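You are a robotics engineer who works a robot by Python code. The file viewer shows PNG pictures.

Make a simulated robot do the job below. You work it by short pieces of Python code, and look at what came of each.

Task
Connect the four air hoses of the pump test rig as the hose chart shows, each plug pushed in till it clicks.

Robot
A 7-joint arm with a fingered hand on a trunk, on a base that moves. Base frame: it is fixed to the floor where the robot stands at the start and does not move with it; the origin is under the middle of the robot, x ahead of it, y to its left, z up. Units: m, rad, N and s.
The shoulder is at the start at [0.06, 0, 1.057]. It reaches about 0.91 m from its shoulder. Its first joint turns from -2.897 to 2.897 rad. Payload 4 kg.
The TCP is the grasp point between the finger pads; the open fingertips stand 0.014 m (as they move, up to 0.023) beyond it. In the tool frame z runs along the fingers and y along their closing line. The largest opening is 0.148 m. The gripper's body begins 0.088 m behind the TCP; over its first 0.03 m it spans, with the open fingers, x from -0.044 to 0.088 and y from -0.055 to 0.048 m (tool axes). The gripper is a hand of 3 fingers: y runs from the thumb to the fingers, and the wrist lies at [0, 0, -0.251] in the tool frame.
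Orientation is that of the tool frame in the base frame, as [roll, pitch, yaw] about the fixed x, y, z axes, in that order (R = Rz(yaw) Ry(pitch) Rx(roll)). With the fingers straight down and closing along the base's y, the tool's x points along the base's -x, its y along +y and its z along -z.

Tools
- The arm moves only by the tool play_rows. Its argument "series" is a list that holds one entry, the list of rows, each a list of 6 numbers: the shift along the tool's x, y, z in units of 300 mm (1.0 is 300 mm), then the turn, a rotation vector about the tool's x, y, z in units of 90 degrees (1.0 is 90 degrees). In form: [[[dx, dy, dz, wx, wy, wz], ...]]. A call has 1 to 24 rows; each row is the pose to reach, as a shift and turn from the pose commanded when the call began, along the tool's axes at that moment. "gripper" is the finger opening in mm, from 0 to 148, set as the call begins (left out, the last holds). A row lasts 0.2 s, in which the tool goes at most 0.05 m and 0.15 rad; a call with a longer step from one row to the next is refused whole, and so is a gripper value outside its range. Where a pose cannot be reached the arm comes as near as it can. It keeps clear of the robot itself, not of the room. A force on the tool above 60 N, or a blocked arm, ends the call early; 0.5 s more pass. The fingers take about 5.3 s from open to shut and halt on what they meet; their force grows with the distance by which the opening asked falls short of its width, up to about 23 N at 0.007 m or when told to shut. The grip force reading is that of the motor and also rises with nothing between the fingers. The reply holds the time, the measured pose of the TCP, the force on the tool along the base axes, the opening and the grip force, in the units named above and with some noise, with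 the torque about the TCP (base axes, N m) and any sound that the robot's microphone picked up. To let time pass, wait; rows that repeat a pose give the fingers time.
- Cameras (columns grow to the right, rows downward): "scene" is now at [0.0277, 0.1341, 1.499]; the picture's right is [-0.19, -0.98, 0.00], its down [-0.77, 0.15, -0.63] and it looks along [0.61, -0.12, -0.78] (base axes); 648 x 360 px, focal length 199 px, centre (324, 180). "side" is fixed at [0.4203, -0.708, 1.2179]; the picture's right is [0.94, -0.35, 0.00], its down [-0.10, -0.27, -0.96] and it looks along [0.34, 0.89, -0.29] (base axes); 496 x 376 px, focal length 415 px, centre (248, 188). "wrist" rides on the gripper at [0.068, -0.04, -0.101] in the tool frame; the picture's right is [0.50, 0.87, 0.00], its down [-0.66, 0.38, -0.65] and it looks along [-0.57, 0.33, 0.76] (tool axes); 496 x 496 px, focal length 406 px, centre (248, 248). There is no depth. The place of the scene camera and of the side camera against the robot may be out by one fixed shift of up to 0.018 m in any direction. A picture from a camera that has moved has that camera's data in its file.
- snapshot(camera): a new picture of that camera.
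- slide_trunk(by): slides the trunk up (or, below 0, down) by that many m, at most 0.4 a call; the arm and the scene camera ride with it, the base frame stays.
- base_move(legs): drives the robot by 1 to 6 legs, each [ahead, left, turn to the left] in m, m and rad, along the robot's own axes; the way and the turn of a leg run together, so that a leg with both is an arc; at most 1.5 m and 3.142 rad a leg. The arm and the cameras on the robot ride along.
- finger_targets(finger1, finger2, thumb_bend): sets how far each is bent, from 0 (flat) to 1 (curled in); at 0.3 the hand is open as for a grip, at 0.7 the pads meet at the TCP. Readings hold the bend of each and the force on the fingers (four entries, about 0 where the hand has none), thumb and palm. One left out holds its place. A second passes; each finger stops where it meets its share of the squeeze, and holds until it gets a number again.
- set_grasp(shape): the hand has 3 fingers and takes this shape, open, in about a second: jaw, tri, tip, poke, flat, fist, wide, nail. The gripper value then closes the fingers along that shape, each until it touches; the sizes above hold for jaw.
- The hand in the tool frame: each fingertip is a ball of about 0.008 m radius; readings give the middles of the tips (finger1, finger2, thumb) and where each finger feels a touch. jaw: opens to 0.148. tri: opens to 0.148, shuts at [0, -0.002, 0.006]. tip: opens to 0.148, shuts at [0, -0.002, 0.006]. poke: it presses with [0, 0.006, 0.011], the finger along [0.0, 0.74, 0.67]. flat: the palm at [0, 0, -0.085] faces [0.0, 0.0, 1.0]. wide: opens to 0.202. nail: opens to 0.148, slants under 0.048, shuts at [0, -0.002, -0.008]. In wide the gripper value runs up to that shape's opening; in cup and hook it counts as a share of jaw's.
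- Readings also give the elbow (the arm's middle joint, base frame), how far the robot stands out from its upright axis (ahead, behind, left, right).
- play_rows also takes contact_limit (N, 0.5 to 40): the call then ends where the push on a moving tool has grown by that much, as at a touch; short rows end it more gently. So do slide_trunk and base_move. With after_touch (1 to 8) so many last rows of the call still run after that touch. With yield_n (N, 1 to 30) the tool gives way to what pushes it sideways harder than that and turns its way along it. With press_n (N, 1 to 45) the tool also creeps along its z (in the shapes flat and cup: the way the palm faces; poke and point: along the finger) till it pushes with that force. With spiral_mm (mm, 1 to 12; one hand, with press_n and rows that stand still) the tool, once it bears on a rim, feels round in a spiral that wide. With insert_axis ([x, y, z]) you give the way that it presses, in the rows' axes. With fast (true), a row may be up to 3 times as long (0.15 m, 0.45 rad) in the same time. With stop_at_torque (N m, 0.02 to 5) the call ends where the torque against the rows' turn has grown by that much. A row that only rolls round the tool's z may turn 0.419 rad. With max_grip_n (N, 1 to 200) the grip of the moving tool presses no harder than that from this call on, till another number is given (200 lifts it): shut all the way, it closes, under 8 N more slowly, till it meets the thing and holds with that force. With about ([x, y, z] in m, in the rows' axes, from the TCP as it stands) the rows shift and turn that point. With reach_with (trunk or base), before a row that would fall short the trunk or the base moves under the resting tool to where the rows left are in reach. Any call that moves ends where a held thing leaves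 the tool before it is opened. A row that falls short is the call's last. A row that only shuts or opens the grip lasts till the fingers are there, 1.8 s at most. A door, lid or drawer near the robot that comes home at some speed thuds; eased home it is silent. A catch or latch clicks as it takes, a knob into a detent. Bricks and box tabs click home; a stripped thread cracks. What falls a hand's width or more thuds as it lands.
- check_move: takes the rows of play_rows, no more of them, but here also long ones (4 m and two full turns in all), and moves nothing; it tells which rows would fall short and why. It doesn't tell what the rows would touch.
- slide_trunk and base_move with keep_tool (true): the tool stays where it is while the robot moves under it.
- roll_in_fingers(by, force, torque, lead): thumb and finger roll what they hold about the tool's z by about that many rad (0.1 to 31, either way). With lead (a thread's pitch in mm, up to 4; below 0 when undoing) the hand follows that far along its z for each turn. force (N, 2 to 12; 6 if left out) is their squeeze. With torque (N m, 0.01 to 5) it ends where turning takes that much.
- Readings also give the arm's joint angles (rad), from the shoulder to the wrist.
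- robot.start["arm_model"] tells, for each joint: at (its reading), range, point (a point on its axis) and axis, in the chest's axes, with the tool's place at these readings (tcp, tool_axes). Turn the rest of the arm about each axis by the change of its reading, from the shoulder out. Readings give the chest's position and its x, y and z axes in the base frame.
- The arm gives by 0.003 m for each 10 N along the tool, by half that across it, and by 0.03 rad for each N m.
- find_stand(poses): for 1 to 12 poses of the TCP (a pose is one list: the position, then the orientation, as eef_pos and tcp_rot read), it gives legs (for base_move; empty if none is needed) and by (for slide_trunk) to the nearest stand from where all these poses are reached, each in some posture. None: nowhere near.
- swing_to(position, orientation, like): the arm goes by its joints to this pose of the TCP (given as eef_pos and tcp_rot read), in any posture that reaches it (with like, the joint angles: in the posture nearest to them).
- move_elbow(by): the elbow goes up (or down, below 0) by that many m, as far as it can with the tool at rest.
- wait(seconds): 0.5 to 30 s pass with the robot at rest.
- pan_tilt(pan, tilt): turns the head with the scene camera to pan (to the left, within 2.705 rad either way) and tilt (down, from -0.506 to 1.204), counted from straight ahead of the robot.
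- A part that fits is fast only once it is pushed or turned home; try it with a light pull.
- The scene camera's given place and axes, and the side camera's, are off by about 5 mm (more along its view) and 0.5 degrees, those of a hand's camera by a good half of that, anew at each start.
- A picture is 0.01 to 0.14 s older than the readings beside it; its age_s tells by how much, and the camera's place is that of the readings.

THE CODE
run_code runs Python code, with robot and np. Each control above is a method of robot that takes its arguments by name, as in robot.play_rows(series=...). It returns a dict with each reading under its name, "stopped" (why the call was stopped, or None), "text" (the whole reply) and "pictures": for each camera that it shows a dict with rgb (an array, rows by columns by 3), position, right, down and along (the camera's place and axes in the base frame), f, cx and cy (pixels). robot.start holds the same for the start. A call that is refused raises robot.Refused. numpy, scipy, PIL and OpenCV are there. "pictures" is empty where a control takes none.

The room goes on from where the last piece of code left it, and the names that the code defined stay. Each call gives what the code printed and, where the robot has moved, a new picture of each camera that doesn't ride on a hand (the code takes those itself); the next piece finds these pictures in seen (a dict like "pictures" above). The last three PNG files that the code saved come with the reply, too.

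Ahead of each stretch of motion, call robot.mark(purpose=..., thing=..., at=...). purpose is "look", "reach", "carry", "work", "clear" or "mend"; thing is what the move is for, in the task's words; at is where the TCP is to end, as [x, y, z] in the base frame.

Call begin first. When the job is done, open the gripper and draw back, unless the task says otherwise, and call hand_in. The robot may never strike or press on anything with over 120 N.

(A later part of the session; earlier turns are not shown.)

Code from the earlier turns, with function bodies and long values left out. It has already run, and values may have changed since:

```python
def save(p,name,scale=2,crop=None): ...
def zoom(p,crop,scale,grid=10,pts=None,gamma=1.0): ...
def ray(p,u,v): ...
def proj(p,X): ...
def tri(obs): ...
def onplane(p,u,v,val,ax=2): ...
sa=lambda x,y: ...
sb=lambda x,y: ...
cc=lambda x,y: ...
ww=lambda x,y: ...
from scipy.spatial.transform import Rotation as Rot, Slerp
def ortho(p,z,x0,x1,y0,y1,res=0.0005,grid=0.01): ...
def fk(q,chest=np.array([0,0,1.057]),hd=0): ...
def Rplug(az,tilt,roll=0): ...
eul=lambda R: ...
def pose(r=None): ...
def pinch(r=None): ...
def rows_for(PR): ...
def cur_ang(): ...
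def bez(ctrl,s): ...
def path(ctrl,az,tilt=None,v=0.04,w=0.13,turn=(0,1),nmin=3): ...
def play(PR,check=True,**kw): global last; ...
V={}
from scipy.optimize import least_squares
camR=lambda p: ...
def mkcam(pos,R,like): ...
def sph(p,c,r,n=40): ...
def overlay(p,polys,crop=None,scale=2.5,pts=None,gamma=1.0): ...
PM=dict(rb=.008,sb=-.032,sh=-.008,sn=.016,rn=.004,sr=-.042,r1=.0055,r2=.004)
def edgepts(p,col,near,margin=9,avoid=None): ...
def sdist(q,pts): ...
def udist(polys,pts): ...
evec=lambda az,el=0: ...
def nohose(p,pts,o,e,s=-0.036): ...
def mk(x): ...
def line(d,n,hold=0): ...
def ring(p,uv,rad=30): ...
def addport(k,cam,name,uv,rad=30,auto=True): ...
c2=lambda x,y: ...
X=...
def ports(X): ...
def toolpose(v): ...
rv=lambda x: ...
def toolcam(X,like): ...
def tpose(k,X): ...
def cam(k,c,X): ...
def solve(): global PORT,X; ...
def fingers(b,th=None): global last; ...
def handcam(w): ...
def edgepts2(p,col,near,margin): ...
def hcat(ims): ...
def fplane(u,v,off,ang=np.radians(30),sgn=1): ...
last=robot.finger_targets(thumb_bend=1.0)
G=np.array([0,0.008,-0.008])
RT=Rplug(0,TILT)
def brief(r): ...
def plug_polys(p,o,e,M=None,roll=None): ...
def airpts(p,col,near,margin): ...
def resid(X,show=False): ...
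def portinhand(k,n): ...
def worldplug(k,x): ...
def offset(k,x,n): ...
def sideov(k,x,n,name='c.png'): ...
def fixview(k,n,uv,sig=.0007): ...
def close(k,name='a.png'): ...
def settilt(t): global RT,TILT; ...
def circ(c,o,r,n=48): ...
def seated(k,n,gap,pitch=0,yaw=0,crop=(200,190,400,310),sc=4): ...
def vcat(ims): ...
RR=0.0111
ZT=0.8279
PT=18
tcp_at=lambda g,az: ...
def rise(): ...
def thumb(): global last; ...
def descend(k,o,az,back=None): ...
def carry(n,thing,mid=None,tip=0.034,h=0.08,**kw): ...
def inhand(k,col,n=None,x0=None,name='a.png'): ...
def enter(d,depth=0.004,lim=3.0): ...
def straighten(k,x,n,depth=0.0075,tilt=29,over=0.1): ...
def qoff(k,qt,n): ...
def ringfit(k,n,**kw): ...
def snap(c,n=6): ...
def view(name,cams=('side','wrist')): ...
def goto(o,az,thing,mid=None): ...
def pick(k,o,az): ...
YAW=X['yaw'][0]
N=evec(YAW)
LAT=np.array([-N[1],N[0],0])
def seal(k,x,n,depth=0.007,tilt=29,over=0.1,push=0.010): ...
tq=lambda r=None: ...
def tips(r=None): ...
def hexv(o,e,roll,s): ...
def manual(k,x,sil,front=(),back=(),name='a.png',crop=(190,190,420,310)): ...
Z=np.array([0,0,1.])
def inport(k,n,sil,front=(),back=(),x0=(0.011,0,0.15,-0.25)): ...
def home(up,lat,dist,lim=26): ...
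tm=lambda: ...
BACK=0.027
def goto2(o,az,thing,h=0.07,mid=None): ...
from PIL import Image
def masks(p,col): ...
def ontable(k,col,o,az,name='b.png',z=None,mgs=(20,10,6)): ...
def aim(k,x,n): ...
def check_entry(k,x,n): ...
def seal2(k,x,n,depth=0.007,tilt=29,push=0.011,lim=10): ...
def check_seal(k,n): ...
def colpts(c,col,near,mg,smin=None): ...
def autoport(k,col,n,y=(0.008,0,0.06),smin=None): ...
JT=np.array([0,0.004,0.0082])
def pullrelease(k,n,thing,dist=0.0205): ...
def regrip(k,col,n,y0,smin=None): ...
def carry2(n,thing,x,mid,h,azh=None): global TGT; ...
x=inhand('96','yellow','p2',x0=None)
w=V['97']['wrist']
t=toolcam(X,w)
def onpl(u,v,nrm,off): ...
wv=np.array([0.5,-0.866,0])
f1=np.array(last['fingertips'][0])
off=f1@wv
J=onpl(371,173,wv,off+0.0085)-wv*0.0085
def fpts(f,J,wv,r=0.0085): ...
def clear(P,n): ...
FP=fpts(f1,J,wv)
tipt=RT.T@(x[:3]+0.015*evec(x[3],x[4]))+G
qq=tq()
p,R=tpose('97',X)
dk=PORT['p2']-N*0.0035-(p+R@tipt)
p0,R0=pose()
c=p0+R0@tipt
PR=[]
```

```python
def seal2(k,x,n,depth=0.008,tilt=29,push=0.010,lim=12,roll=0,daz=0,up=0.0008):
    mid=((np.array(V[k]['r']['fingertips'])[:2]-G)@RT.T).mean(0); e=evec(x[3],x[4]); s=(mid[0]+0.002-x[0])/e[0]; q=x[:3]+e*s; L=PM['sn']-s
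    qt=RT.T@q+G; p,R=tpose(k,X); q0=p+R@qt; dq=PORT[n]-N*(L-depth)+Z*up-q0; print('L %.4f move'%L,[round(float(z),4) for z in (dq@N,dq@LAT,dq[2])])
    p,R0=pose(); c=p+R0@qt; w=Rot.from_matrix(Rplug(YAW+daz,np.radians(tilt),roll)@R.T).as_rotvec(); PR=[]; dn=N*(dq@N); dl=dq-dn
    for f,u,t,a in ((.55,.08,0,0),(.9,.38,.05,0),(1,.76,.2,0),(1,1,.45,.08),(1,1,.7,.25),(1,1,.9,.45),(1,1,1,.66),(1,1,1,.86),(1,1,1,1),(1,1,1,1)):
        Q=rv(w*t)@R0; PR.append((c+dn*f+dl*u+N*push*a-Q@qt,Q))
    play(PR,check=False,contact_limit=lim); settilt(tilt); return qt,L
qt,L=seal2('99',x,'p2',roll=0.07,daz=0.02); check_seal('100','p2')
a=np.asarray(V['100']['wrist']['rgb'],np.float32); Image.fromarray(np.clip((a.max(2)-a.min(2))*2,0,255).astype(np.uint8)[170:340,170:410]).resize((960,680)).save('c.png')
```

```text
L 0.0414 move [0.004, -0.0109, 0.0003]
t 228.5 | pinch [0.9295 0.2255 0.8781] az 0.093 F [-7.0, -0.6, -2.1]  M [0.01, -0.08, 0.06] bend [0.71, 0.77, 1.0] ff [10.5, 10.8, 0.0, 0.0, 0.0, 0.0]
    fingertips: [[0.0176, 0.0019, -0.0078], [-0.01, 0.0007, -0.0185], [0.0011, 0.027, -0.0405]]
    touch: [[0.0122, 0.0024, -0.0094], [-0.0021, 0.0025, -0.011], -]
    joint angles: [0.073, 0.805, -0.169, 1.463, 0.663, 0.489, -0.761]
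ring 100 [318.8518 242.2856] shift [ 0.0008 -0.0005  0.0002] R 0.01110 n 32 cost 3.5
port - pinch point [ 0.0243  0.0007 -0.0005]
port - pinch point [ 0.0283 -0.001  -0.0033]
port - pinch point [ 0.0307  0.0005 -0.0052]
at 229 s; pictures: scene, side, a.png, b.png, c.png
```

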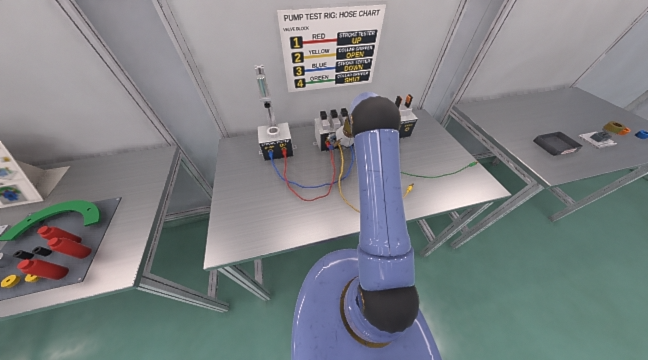

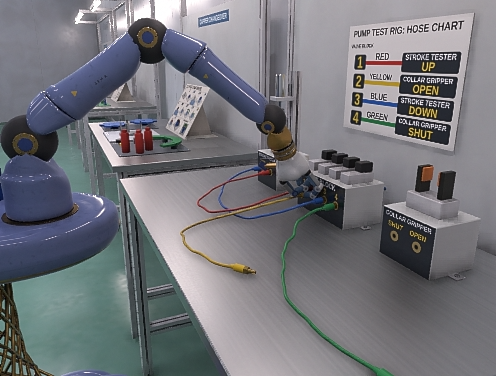

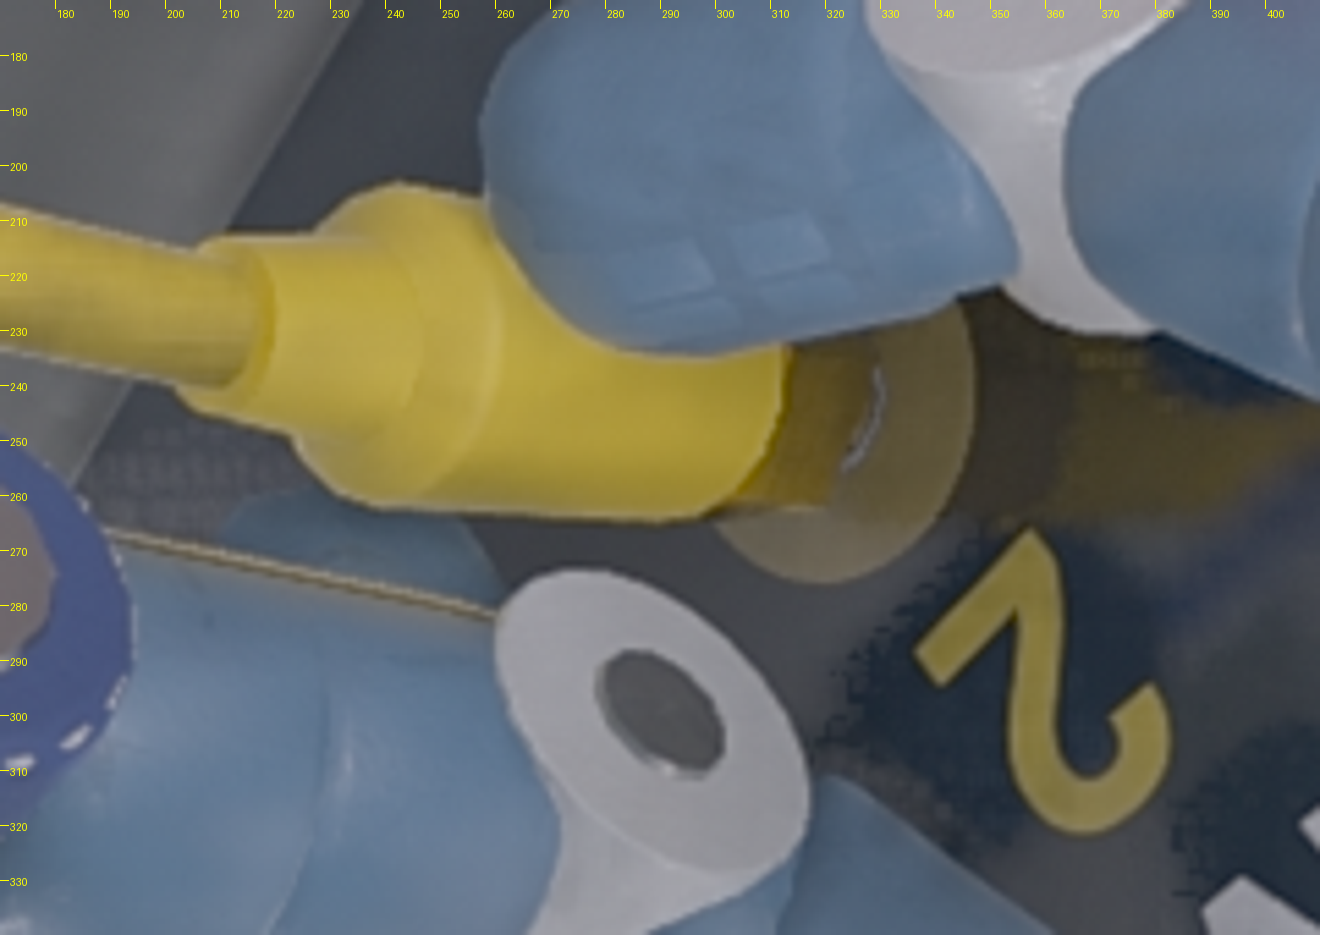

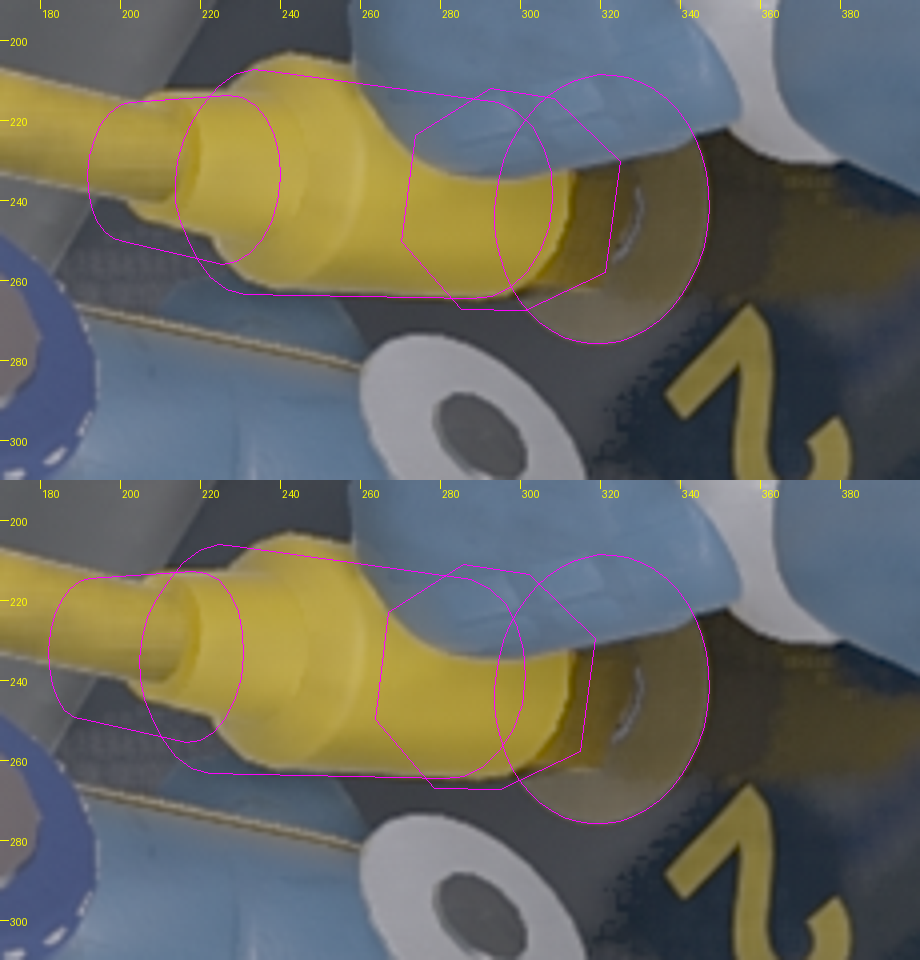

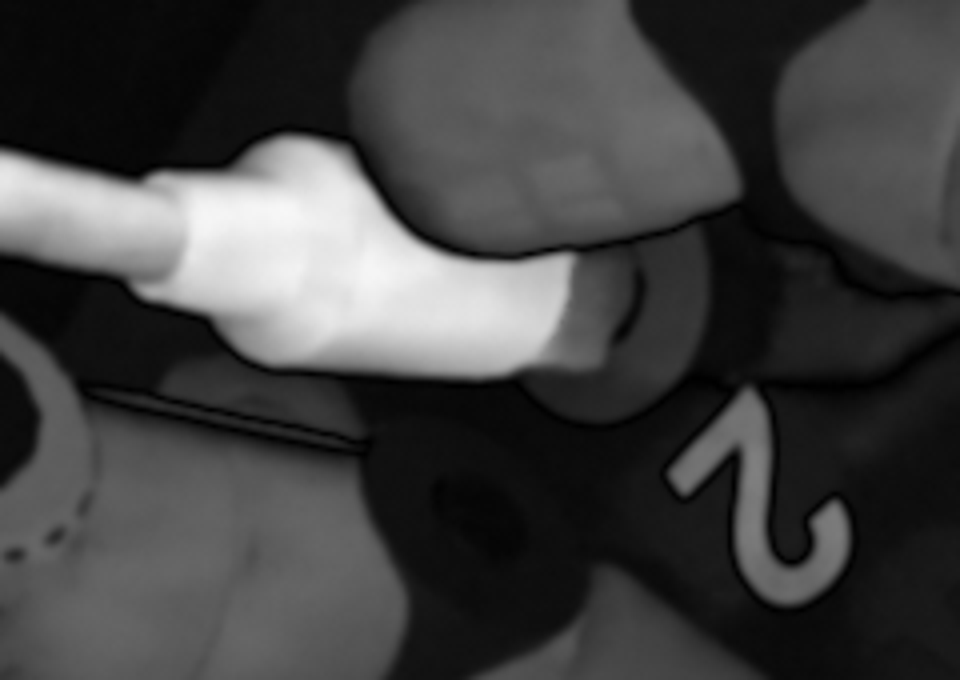

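```python
def autoport(k,col,n,y=(0.008,0,0.06),smin=None):
    c=cam(k,'wrist',X); y=np.array(y)
    def oe(y): e=evec(YAW+y[1],y[2]); return PORT[n]+N*(0.013-y[0])-e*0.013,e
    for mg in (22,8):
        o,e=oe(y); pts=nohose(c,colpts(c,col,plug_polys(c,o,e)[:2],mg,smin),o,e,-0.037)
        s=least_squares(lambda y:np.r_[udist(plug_polys(c,*oe(y))[:2],pts)+.8,[y[1]/.03]*6],y,loss='soft_l1',f_scale=1.5,x_scale=[.001,.02,.02],max_nfev=12); y=s.x
    print('gap,yaw,pitch',y,'med %.2f n %d'%(np.median(abs(s.fun)),len(pts))); return oe(y)+(y,np.median(abs(s.fun)))
def regrip(k,col,n,y0,smin=None):
    fingers(0.635); p,R=pose(); steps=[(0.0012,0.0005),(0.005,0.0025),(0.012,0.0055)]
    if max(last['finger forces'][:2])>3: steps=[(0.0003,0.0003),(0.0006,0.0005)]+steps
    play([(p-N*b+Z*h,R) for b,h in steps],check=False)
    V[k]={'wrist':snap('wrist',2),'r':last}; ringfit(k,n); ow,ew,y,md=autoport(k,col,n,[y0[0]+.001,0,0.07],smin); c=cam(k,'wrist',X)
    p,R=tpose(k,X); d=ow-0.0398*ew-Z*0.0013-(p+R@JT); print('move',d@N,d@LAT,d[2]); ok=md<1.5 and 0.002<y[0]<0.0135 and abs(y[1])<.15 and -.03<y[2]<.25
    if ok:
        p,R=pose(); play([(p+d*u,R) for u in (.4,.85,1)],check=False)
        if last['stopped'] is None: fingers(0.70)
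        else: ok=False
    overlay(c,plug_polys(c,ow,ew)[:2],(170,190,400,310),5,gamma=.6).save('b.png'); return ok
ow,ew,y,md=autoport('100','yellow','p2',smin=70); assert md<1.3
ok=regrip('101','yellow','p2',y,70); print(ok)
close('102'); X['n102']=X['n101']*.6; d=qoff('102',tm(),'p2')
if ok: qoff('102',tq(),'p2')
```

```text
gap,yaw,pitch [0.0027 0.0173 0.0519] med 0.72 n 72
t 229.8 | pinch [0.9322 0.2273 0.8806] az 0.091 F [-0.8, 2.8, 2.4] [-1.37, 0.85, 0.51] M [0.01, -0.01, 0.03] bend [0.68, 0.71, 1.0] ff [4.1, 1.6, 0.0, 0.0, 0.0, 0.1]
    fingertips: [[0.0149, 0.0064, 0.0011], [-0.0118, 0.0059, -0.003], [0.0011, 0.027, -0.0405]]
    touch: [[0.009, 0.0071, -0.0003], [-0.0058, 0.006, -0.0023], -]
    joint angles: [0.07, 0.806, -0.173, 1.454, 0.661, 0.494, -0.754]
grip 2.3 0.0338
t 230.6 | pinch [0.9314 0.2256 0.8793] az 0.090 F [-0.8, 0.9, 0.0]  M [-0.02, -0.03, 0.03] bend [0.61, 0.63, 1.0] ff [0.0, 0.7, 0.0, 0.1, 0.0, 0.0]
    fingertips: [[0.0242, 0.0112, 0.0054], [-0.0189, 0.0102, 0.0048], [0.0003, 0.0277, -0.0411]]
    touch: [-, [-0.041, 0.018, -0.0072], -]
    joint angles: [0.07, 0.805, -0.171, 1.457, 0.663, 0.492, -0.754]
    stopped in row 3: the held thing left the tool; the commanded pose is now the measured one
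ring 101 [314.2104 241.3035] shift [ 0.0006  0.0002 -0.0006] R 0.01110 n 47 cost 9.9
gap,yaw,pitch [0.0052 0.013  0.0961] med 0.47 n 85
move -0.028530580696525018 0.001863817470698788 0.005544947792278432
t 231.7 | pinch [0.903  0.227  0.8851] az 0.090 F [-0.5, 0.2, 0.4]  M [0.01, -0.01, 0.01] bend [0.63, 0.63, 1.0] ff [0.0, 0.0, 0.0, 0.1, 0.0, 0.1]
    fingertips: [[0.0189, 0.0111, 0.0067], [-0.0183, 0.0106, 0.0058], [-0.0006, 0.0283, -0.0379]]
    joint angles: [0.096, 0.723, -0.134, 1.595, 0.679, 0.435, -0.806]
t 233.0 | pinch [0.9033 0.2273 0.8853] az 0.090 F [1.7, 0.4, 0.9] [0.6, -0.03, 0.76] M [0.01, 0.01, -0.03] bend [0.68, 0.68, 1.0] ff [6.9, 7.4, 0.0, 0.0, 0.0, 0.1]
    fingertips: [[0.0098, 0.0044, 0.0084], [-0.0093, 0.0046, 0.0078], [-0.0001, 0.0284, -0.0398]]
    touch: [[0.0032, 0.0056, 0.0076], [-0.0042, 0.0059, 0.0083], -]
    joint angles: [0.096, 0.721, -0.136, 1.593, 0.677, 0.436, -0.805]
grip 7.4 0.0393
True
port - pinch point [ 0.0435 -0.0008  0.0059]
port - pinch point [0.0425 0.     0.0052]
at 233 s; pictures: scene, side, b.png, a.png
```

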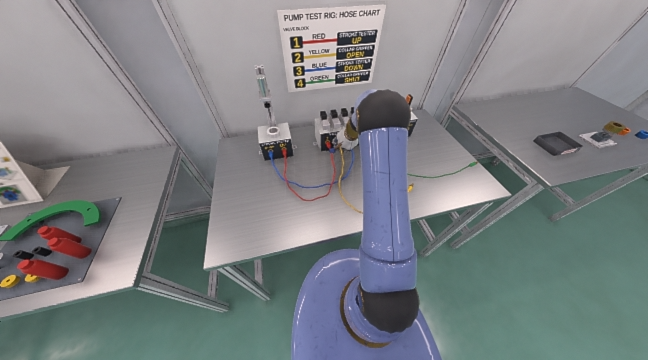

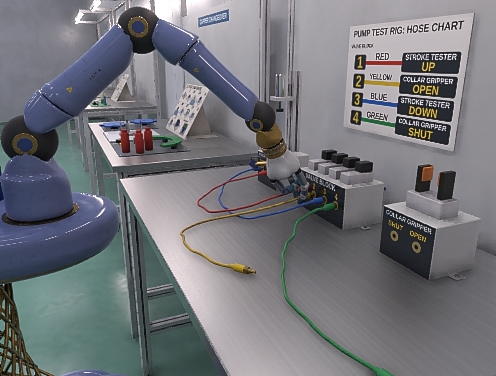

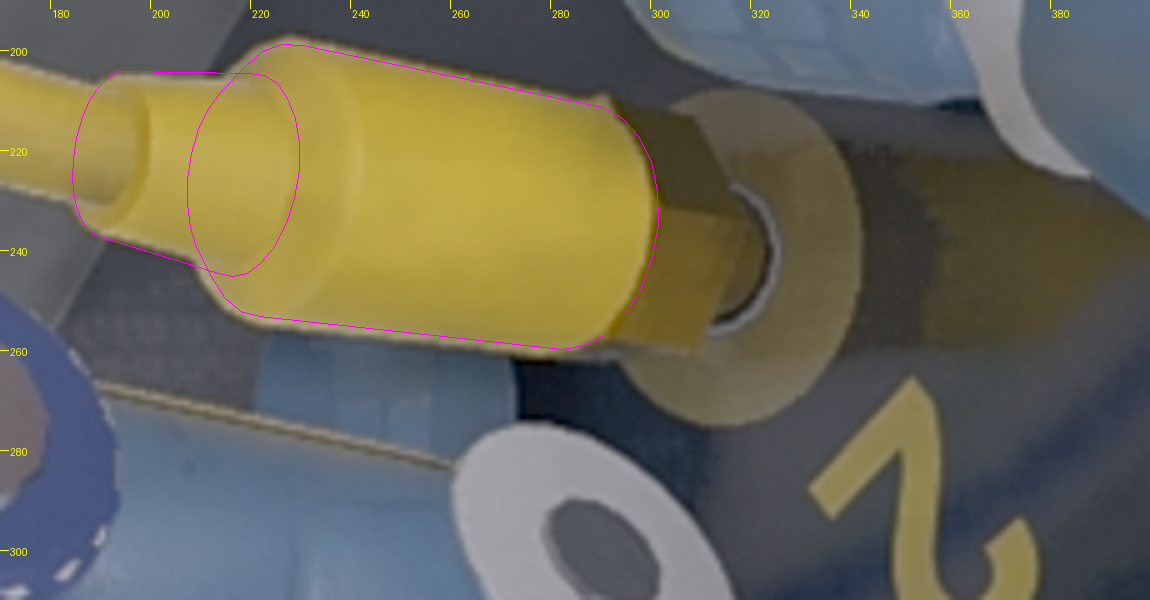

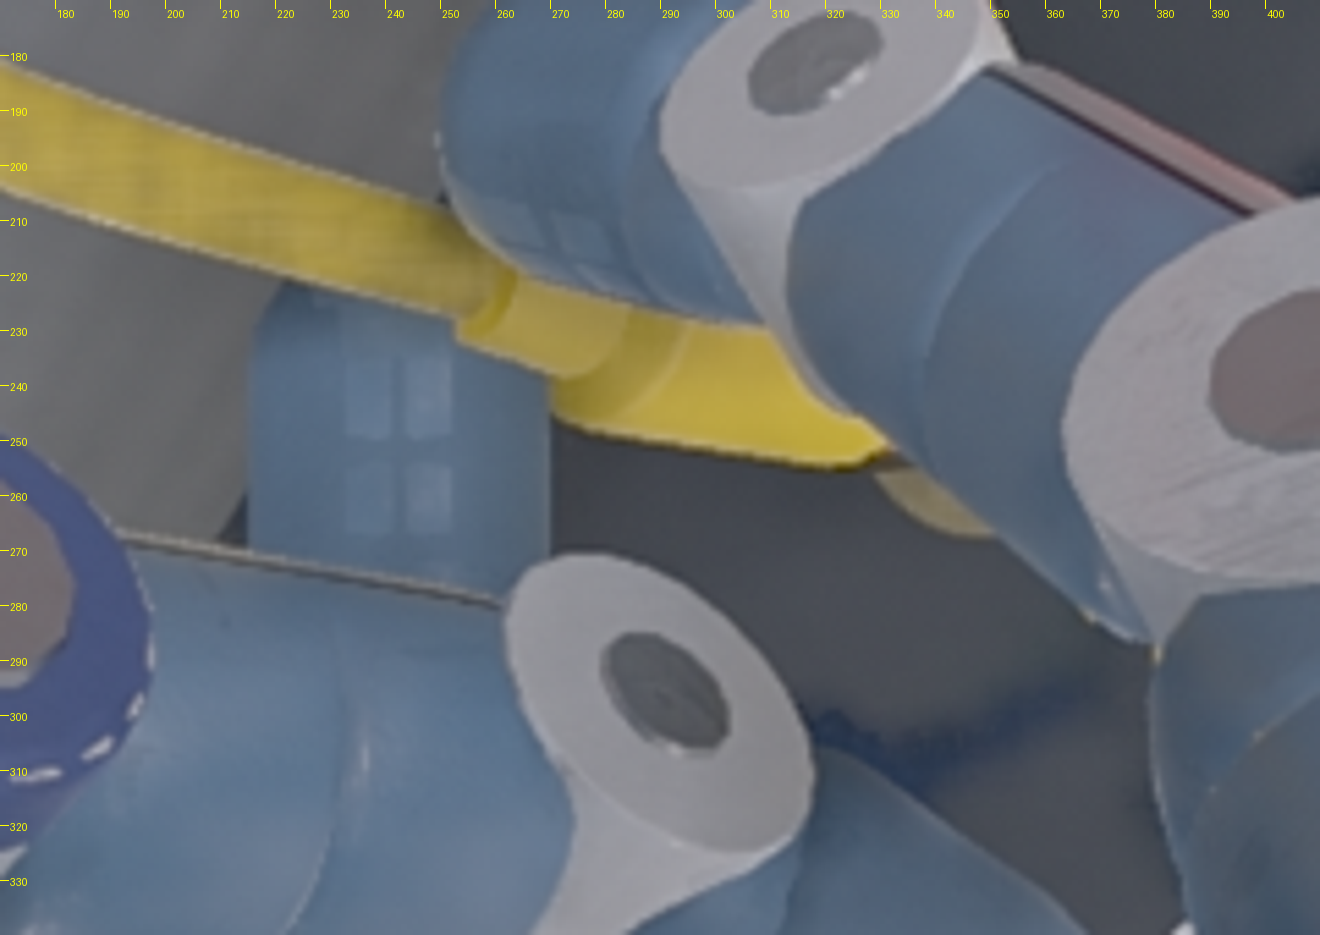

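```python
home(0.0056,-0.0003,0.0205)
snapped='heard: snap' in last['text']; print(snapped)
close('103'); X['n103']=np.zeros(6); qoff('103',tm(),'p2'); seated('103','p2',0.001,crop=(170,170,400,310),sc=5).save('b.png')
```

```text
t 235.7 | pinch [0.9157 0.2276 0.8899] az 0.088 F [-18.4, -0.6, -1.2] [-18.35, -0.81, -1.31] M [0.01, 0.15, 0.01] bend [0.7, 0.7, 1.0] ff [12.2, 12.6, 0.0, 0.0, 0.0, 0.0]
    fingertips: [[0.0084, -0.0014, 0.0059], [-0.0102, -0.0006, 0.006], [-0.0003, 0.0272, -0.0391]]
    touch: [[0.0061, 0.0028, 0.0082], [-0.0068, 0.0027, 0.0081], -]
    joint angles: [0.07, 0.756, -0.171, 1.511, 0.648, 0.496, -0.749]
    heard: snap
True
port - pinch point [0.0371 0.0011 0.0006]
at 236 s; pictures: scene, side, a.png, b.png
```

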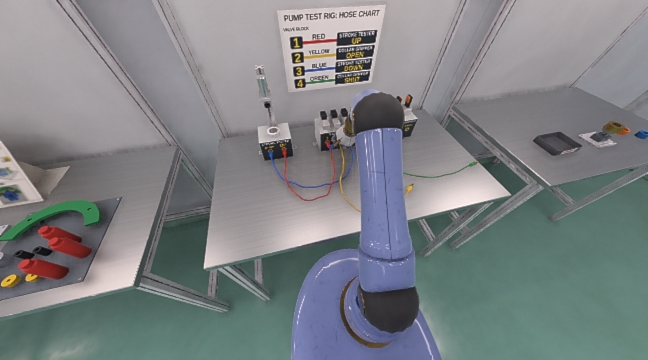

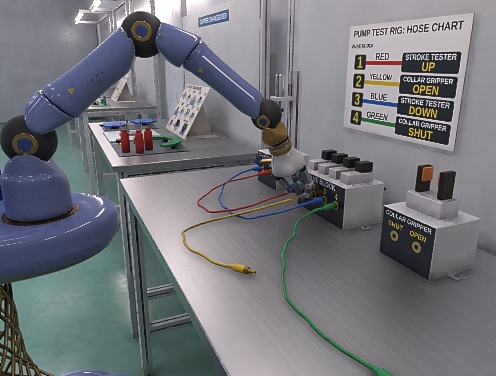

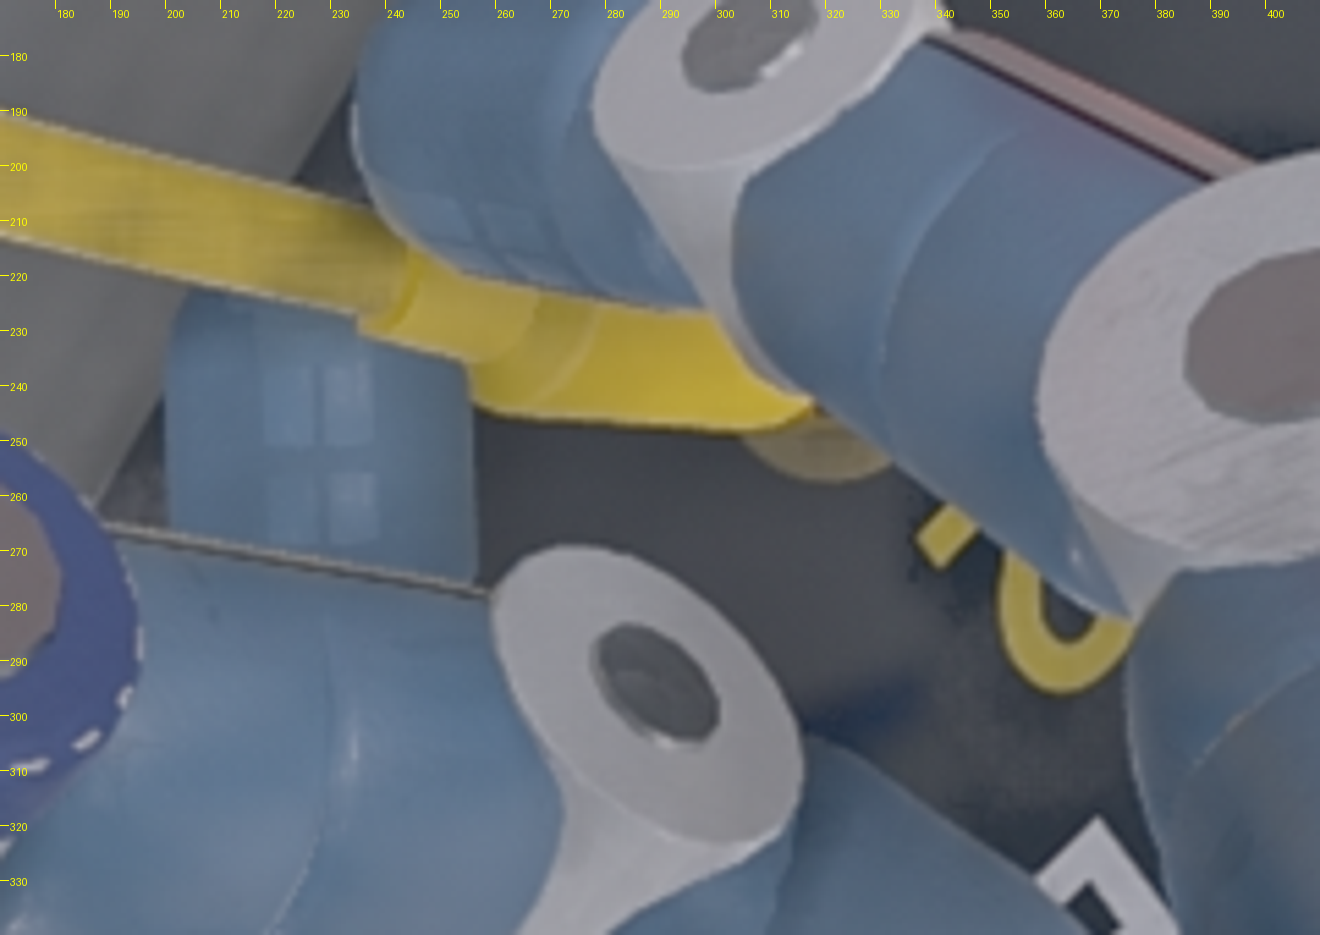

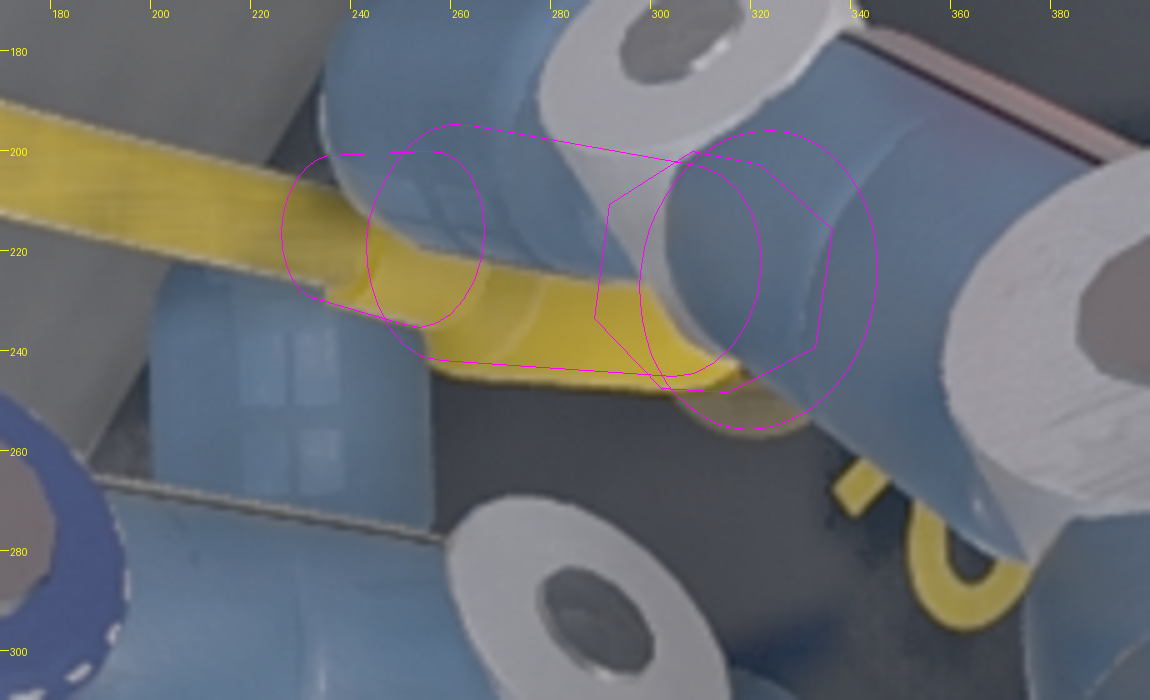

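```python
pullrelease('104','p2','yellow hose plug',0.020)
ortho(cam('104','scene',X),ZT,0.45,1.05,-0.5,0.4,0.0008,0.05).save('c.png')
ortho(cam('104','side',X),ZT,0.45,1.05,-0.5,0.4,0.0008,0.05).save('a.png'); print(last['text'])
```

```text
t 237.5 | pinch [0.9023 0.2254 0.8911] az 0.088 F [1.6, 0.1, -0.6] [4.22, 0.37, -1.22] M [0.0, 0.01, -0.02] bend [0.69, 0.7, 1.0] ff [0.1, 0.0, 0.1, 0.0, 0.1, 0.1]
    fingertips: [[0.0102, -0.0001, 0.0055], [-0.0098, 0.0014, 0.0066], [0.0004, 0.0277, -0.0413]]
    joint angles: [0.096, 0.71, -0.138, 1.593, 0.665, 0.447, -0.794]
    stopped in row 6: the held thing left the tool; the commanded pose is now the measured one
port - pinch point [0.0491 0.0007 0.0001]
t 238.7 | pinch [0.9021 0.2264 0.8899] az 0.089 F [0.2, 0.8, 0.0] [0.55, -0.12, -0.13] M [-0.02, 0.0, 0.02] bend [0.63, 0.63, 1.0] ff [0.1, 0.0, 0.1, 0.0, 0.0, 0.1]
    fingertips: [[0.0179, 0.0103, 0.006], [-0.0183, 0.0092, 0.0063], [-0.0004, 0.0283, -0.0393]]
    joint angles: [0.096, 0.71, -0.138, 1.595, 0.665, 0.449, -0.794]
grip 0.1 0.0361
ring 104 [343.1274 227.8904] shift [ 0.0001 -0.0004  0.0004] R 0.01110 n 24 cost 5.4
time: 238.7
eef_pos: [0.8989, 0.2268, 0.8791]
tcp_rot: [2.641, -0.067, 1.66]
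force: [0.2, 0.8, 0.0]
mean force: [0.55, -0.12, -0.13]
moment: [-0.02, 0.0, 0.02]
grip_width: 0.0361
grip_force: 0.1
shape: fingers
bend: [0.63, 0.63, 1.0]
finger forces: [0.1, 0.0, 0.1, 0.0, 0.0, 0.1]
fingertips: [[0.0179, 0.0103, 0.006], [-0.0183, 0.0092, 0.0063], [-0.0004, 0.0283, -0.0393]]
joint angles: [0.096, 0.71, -0.138, 1.595, 0.665, 0.449, -0.794]
elbow: [0.5215, 0.2694, 1.2871]
trunk travel left (down, up): [-0.49, 0.1]
robot x, y, heading: [0.2164, 0.2954, 0.012]
stands out: [0.71, 0.339, 0.324, 0.305]
chest position: [0.2176, 0.2946, 1.0549]
chest axes: [[1.0, 0.0076, -0.0001], [-0.0076, 1.0, 0.0], [0.0001, 0.0, 1.0]]
head pan, tilt: [-0.192, 0.895]
at 239 s; pictures: scene, side, b.png, c.png, a.png
```

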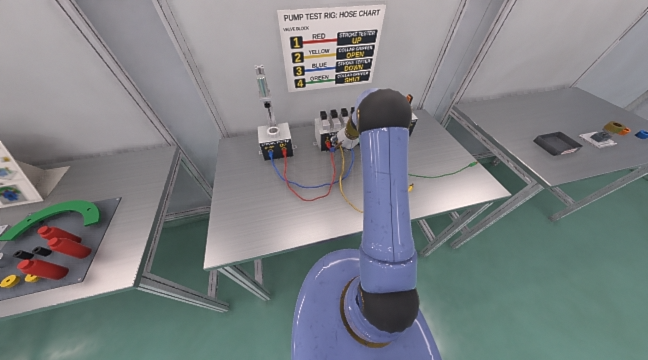

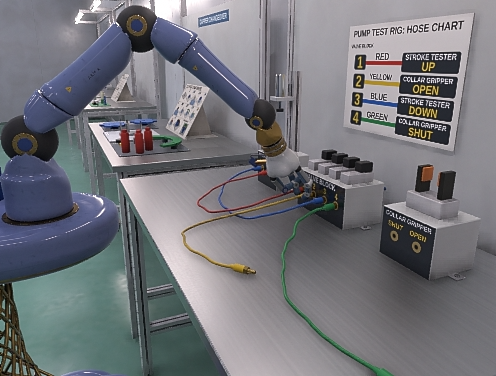

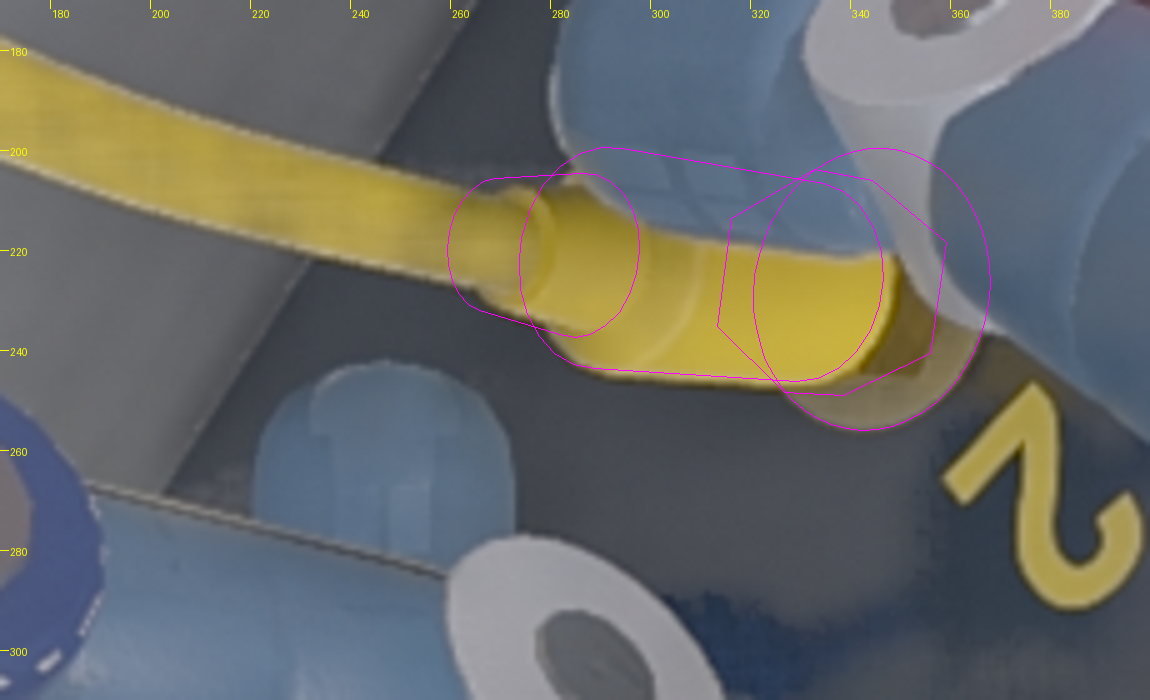

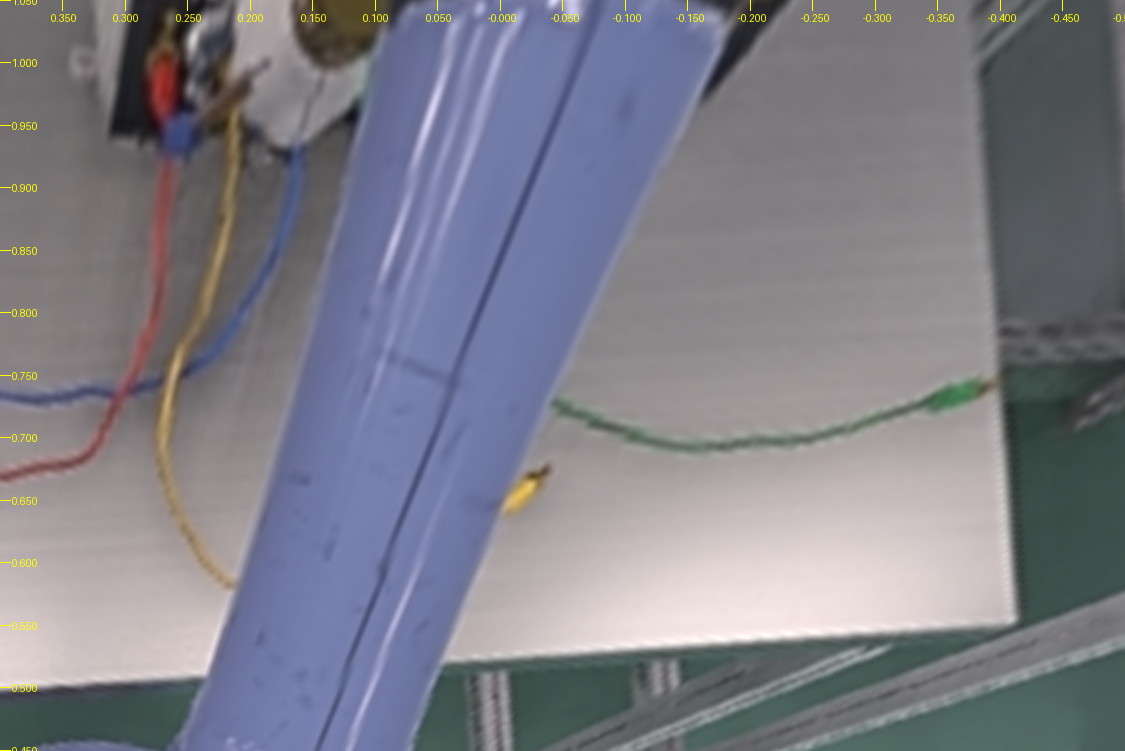

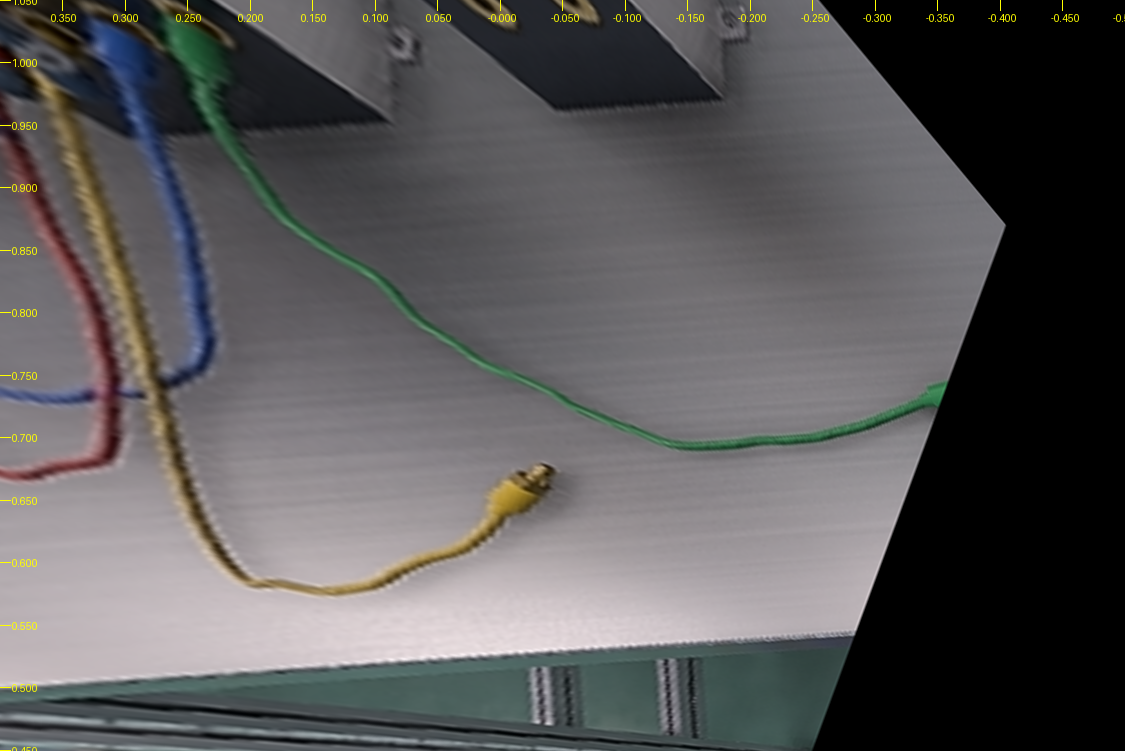

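```python
c=pinch(); goal=c-N*0.06+Z*0.09; settilt(PT)
robot.mark(purpose='clear',thing='yellow hose plug',at=tcp_at(goal,YAW-0.15))
play(path([c+Z*0.05-N*0.005,goal],YAW-0.15,tilt=np.radians(23),v=0.035,w=0.1,turn=(0.2,1)),gripper=40)
og,azg=np.array([0.739,-0.378,ZT]),-1.28
robot.mark(purpose='reach',thing='green hose, second plug',at=tcp_at(og-BACK*evec(azg),azg))
last=robot.base_move(legs=[[0.016,-0.25,0]]); brief(last); print(last['robot x, y, heading'],last['chest position'],last['stopped'])
view('105',('side','scene','wrist')); save(V['105']['wrist'],'a.png',2)
ortho(cam('105','scene',X),ZT,0.55,0.9,-0.48,0.0,0.0004,0.02).save('c.png')
```

```text
check: every row is in reach
fingertips at the last pose, as now bent (base frame): [[0.851, 0.239, 0.968], [0.848, 0.204, 0.968], [0.848, 0.222, 1.017]]
t 240.6 | pinch [0.8425 0.2206 0.9809] az -0.079 F [0.2, -0.1, -0.2]  M [0.01, -0.03, 0.01] bend [0.64, 0.64, 0.52] ff [0.0, 0.0, 0.0, 0.1, 0.1, 0.0]
    fingertips: [[0.0248, 0.0137, -0.0076], [-0.0243, 0.0139, -0.0082], [-0.0005, -0.0284, -0.0082]]
    joint angles: [-0.197, 0.473, -0.456, 1.705, 0.401, 0.63, -0.368]
t 242.5 | pinch [ 0.8598 -0.0251  0.98  ] az -0.078 F [0.1, 0.4, 0.6]  M [-0.05, -0.01, 0.03] bend [0.64, 0.64, 0.52] ff [0.0, 0.0, 0.1, 0.0, 0.0, 0.1]
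    fingertips: [[0.0248, 0.0137, -0.0076], [-0.0243, 0.0139, -0.0082], [-0.0005, -0.0284, -0.0082]]
    joint angles: [-0.195, 0.473, -0.454, 1.703, 0.403, 0.632, -0.368]
[0.2343, 0.0477, 0.004] [0.2343, 0.0502, 1.0549] None
at 242 s; pictures: scene, side, a.png, c.png
```

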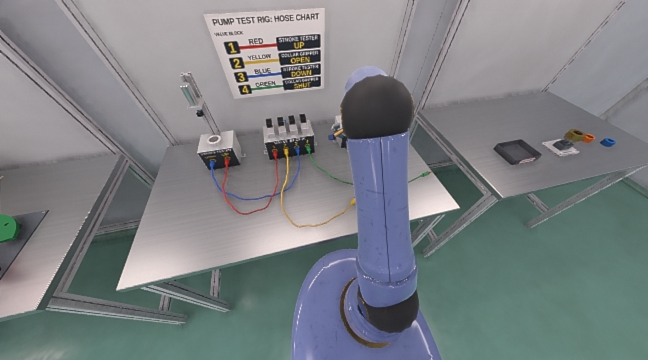

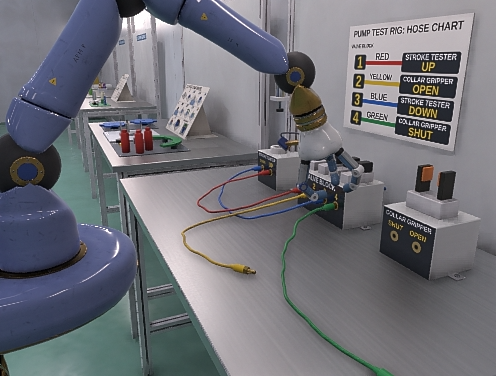

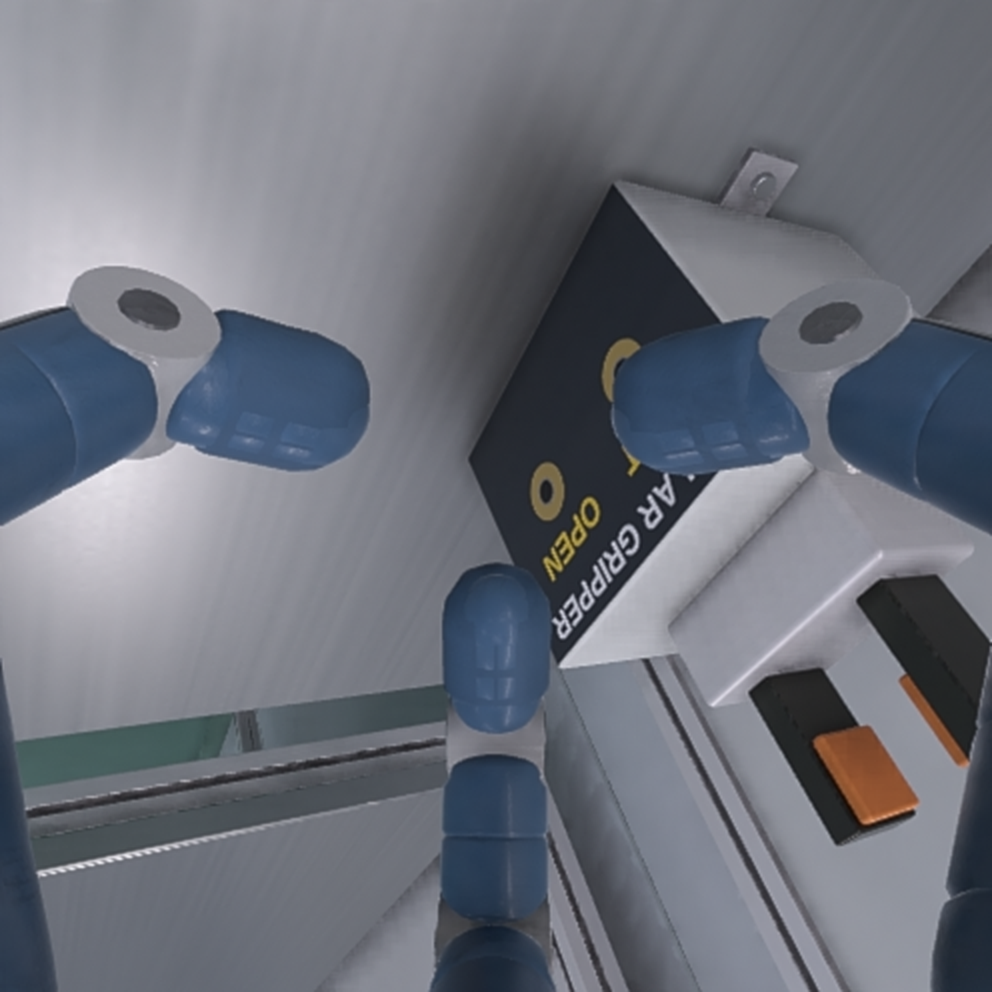

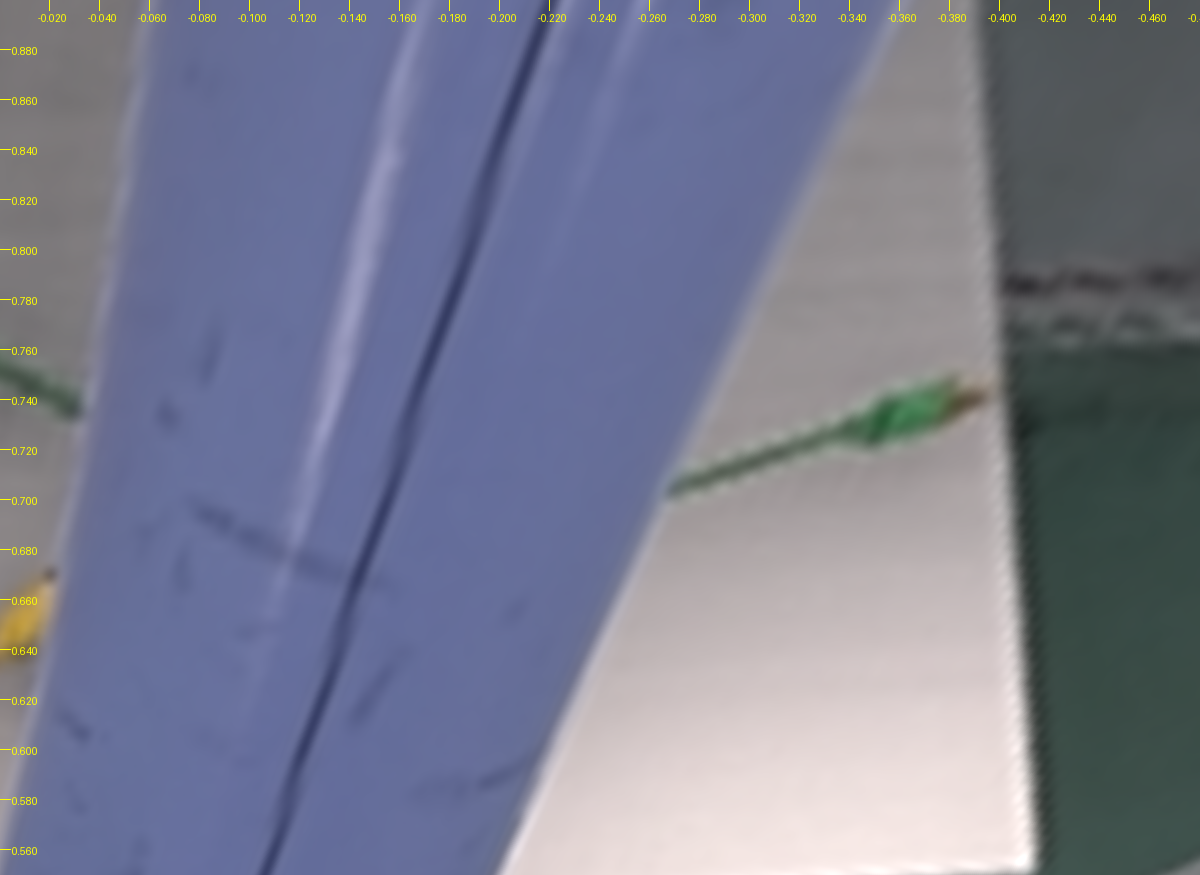

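```python
c=cam('105','wrist',X); overlay(c,[circ(c,PORT[n],r) for n in ('shut','open') for r in (RR,0.0044)],(240,150,340,280),7,gamma=.7).save('c.png')
o,az=np.array([0.7395,-0.381,ZT]),-1.28; g=o-BACK*evec(az)
PR=path([g+Z*0.13,g+Z*0.034],az,v=0.04,w=0.13); t=robot.check_move(series=[rows_for(PR)])['text']; print(t); assert t.startswith('every row is in reach')
robot.mark(purpose='reach',thing='green hose, second plug',at=tcp_at(g,az)); play(PR,check=False)
view('106'); save(V['106']['wrist'],'a.png',2)
o,az=ontable('106','green',o,az)
```

```text
every row is in reach
fingertips at the last pose, as now bent (base frame): [[0.757, -0.354, 0.864], [0.711, -0.368, 0.864], [0.722, -0.323, 0.851]]
t 245.7 | pinch [ 0.7331 -0.3575  0.8616] az -1.280 F [0.0, 0.0, -0.4]  M [-0.01, 0.01, 0.0] bend [0.64, 0.64, 0.52] ff [0.1, 0.0, 0.0, 0.1, 0.0, 0.0]
    fingertips: [[0.0248, 0.0137, -0.0076], [-0.0243, 0.0139, -0.0082], [-0.0005, -0.0284, -0.0082]]
    joint angles: [0.194, 0.909, -0.756, 1.517, 0.628, 0.691, 0.19]
on table [ 0.7405 -0.3786  0.8279] az -1.290 roll -0.09 rms 1.41 n 224
at 246 s; pictures: scene, side, c.png, a.png, b.png
```

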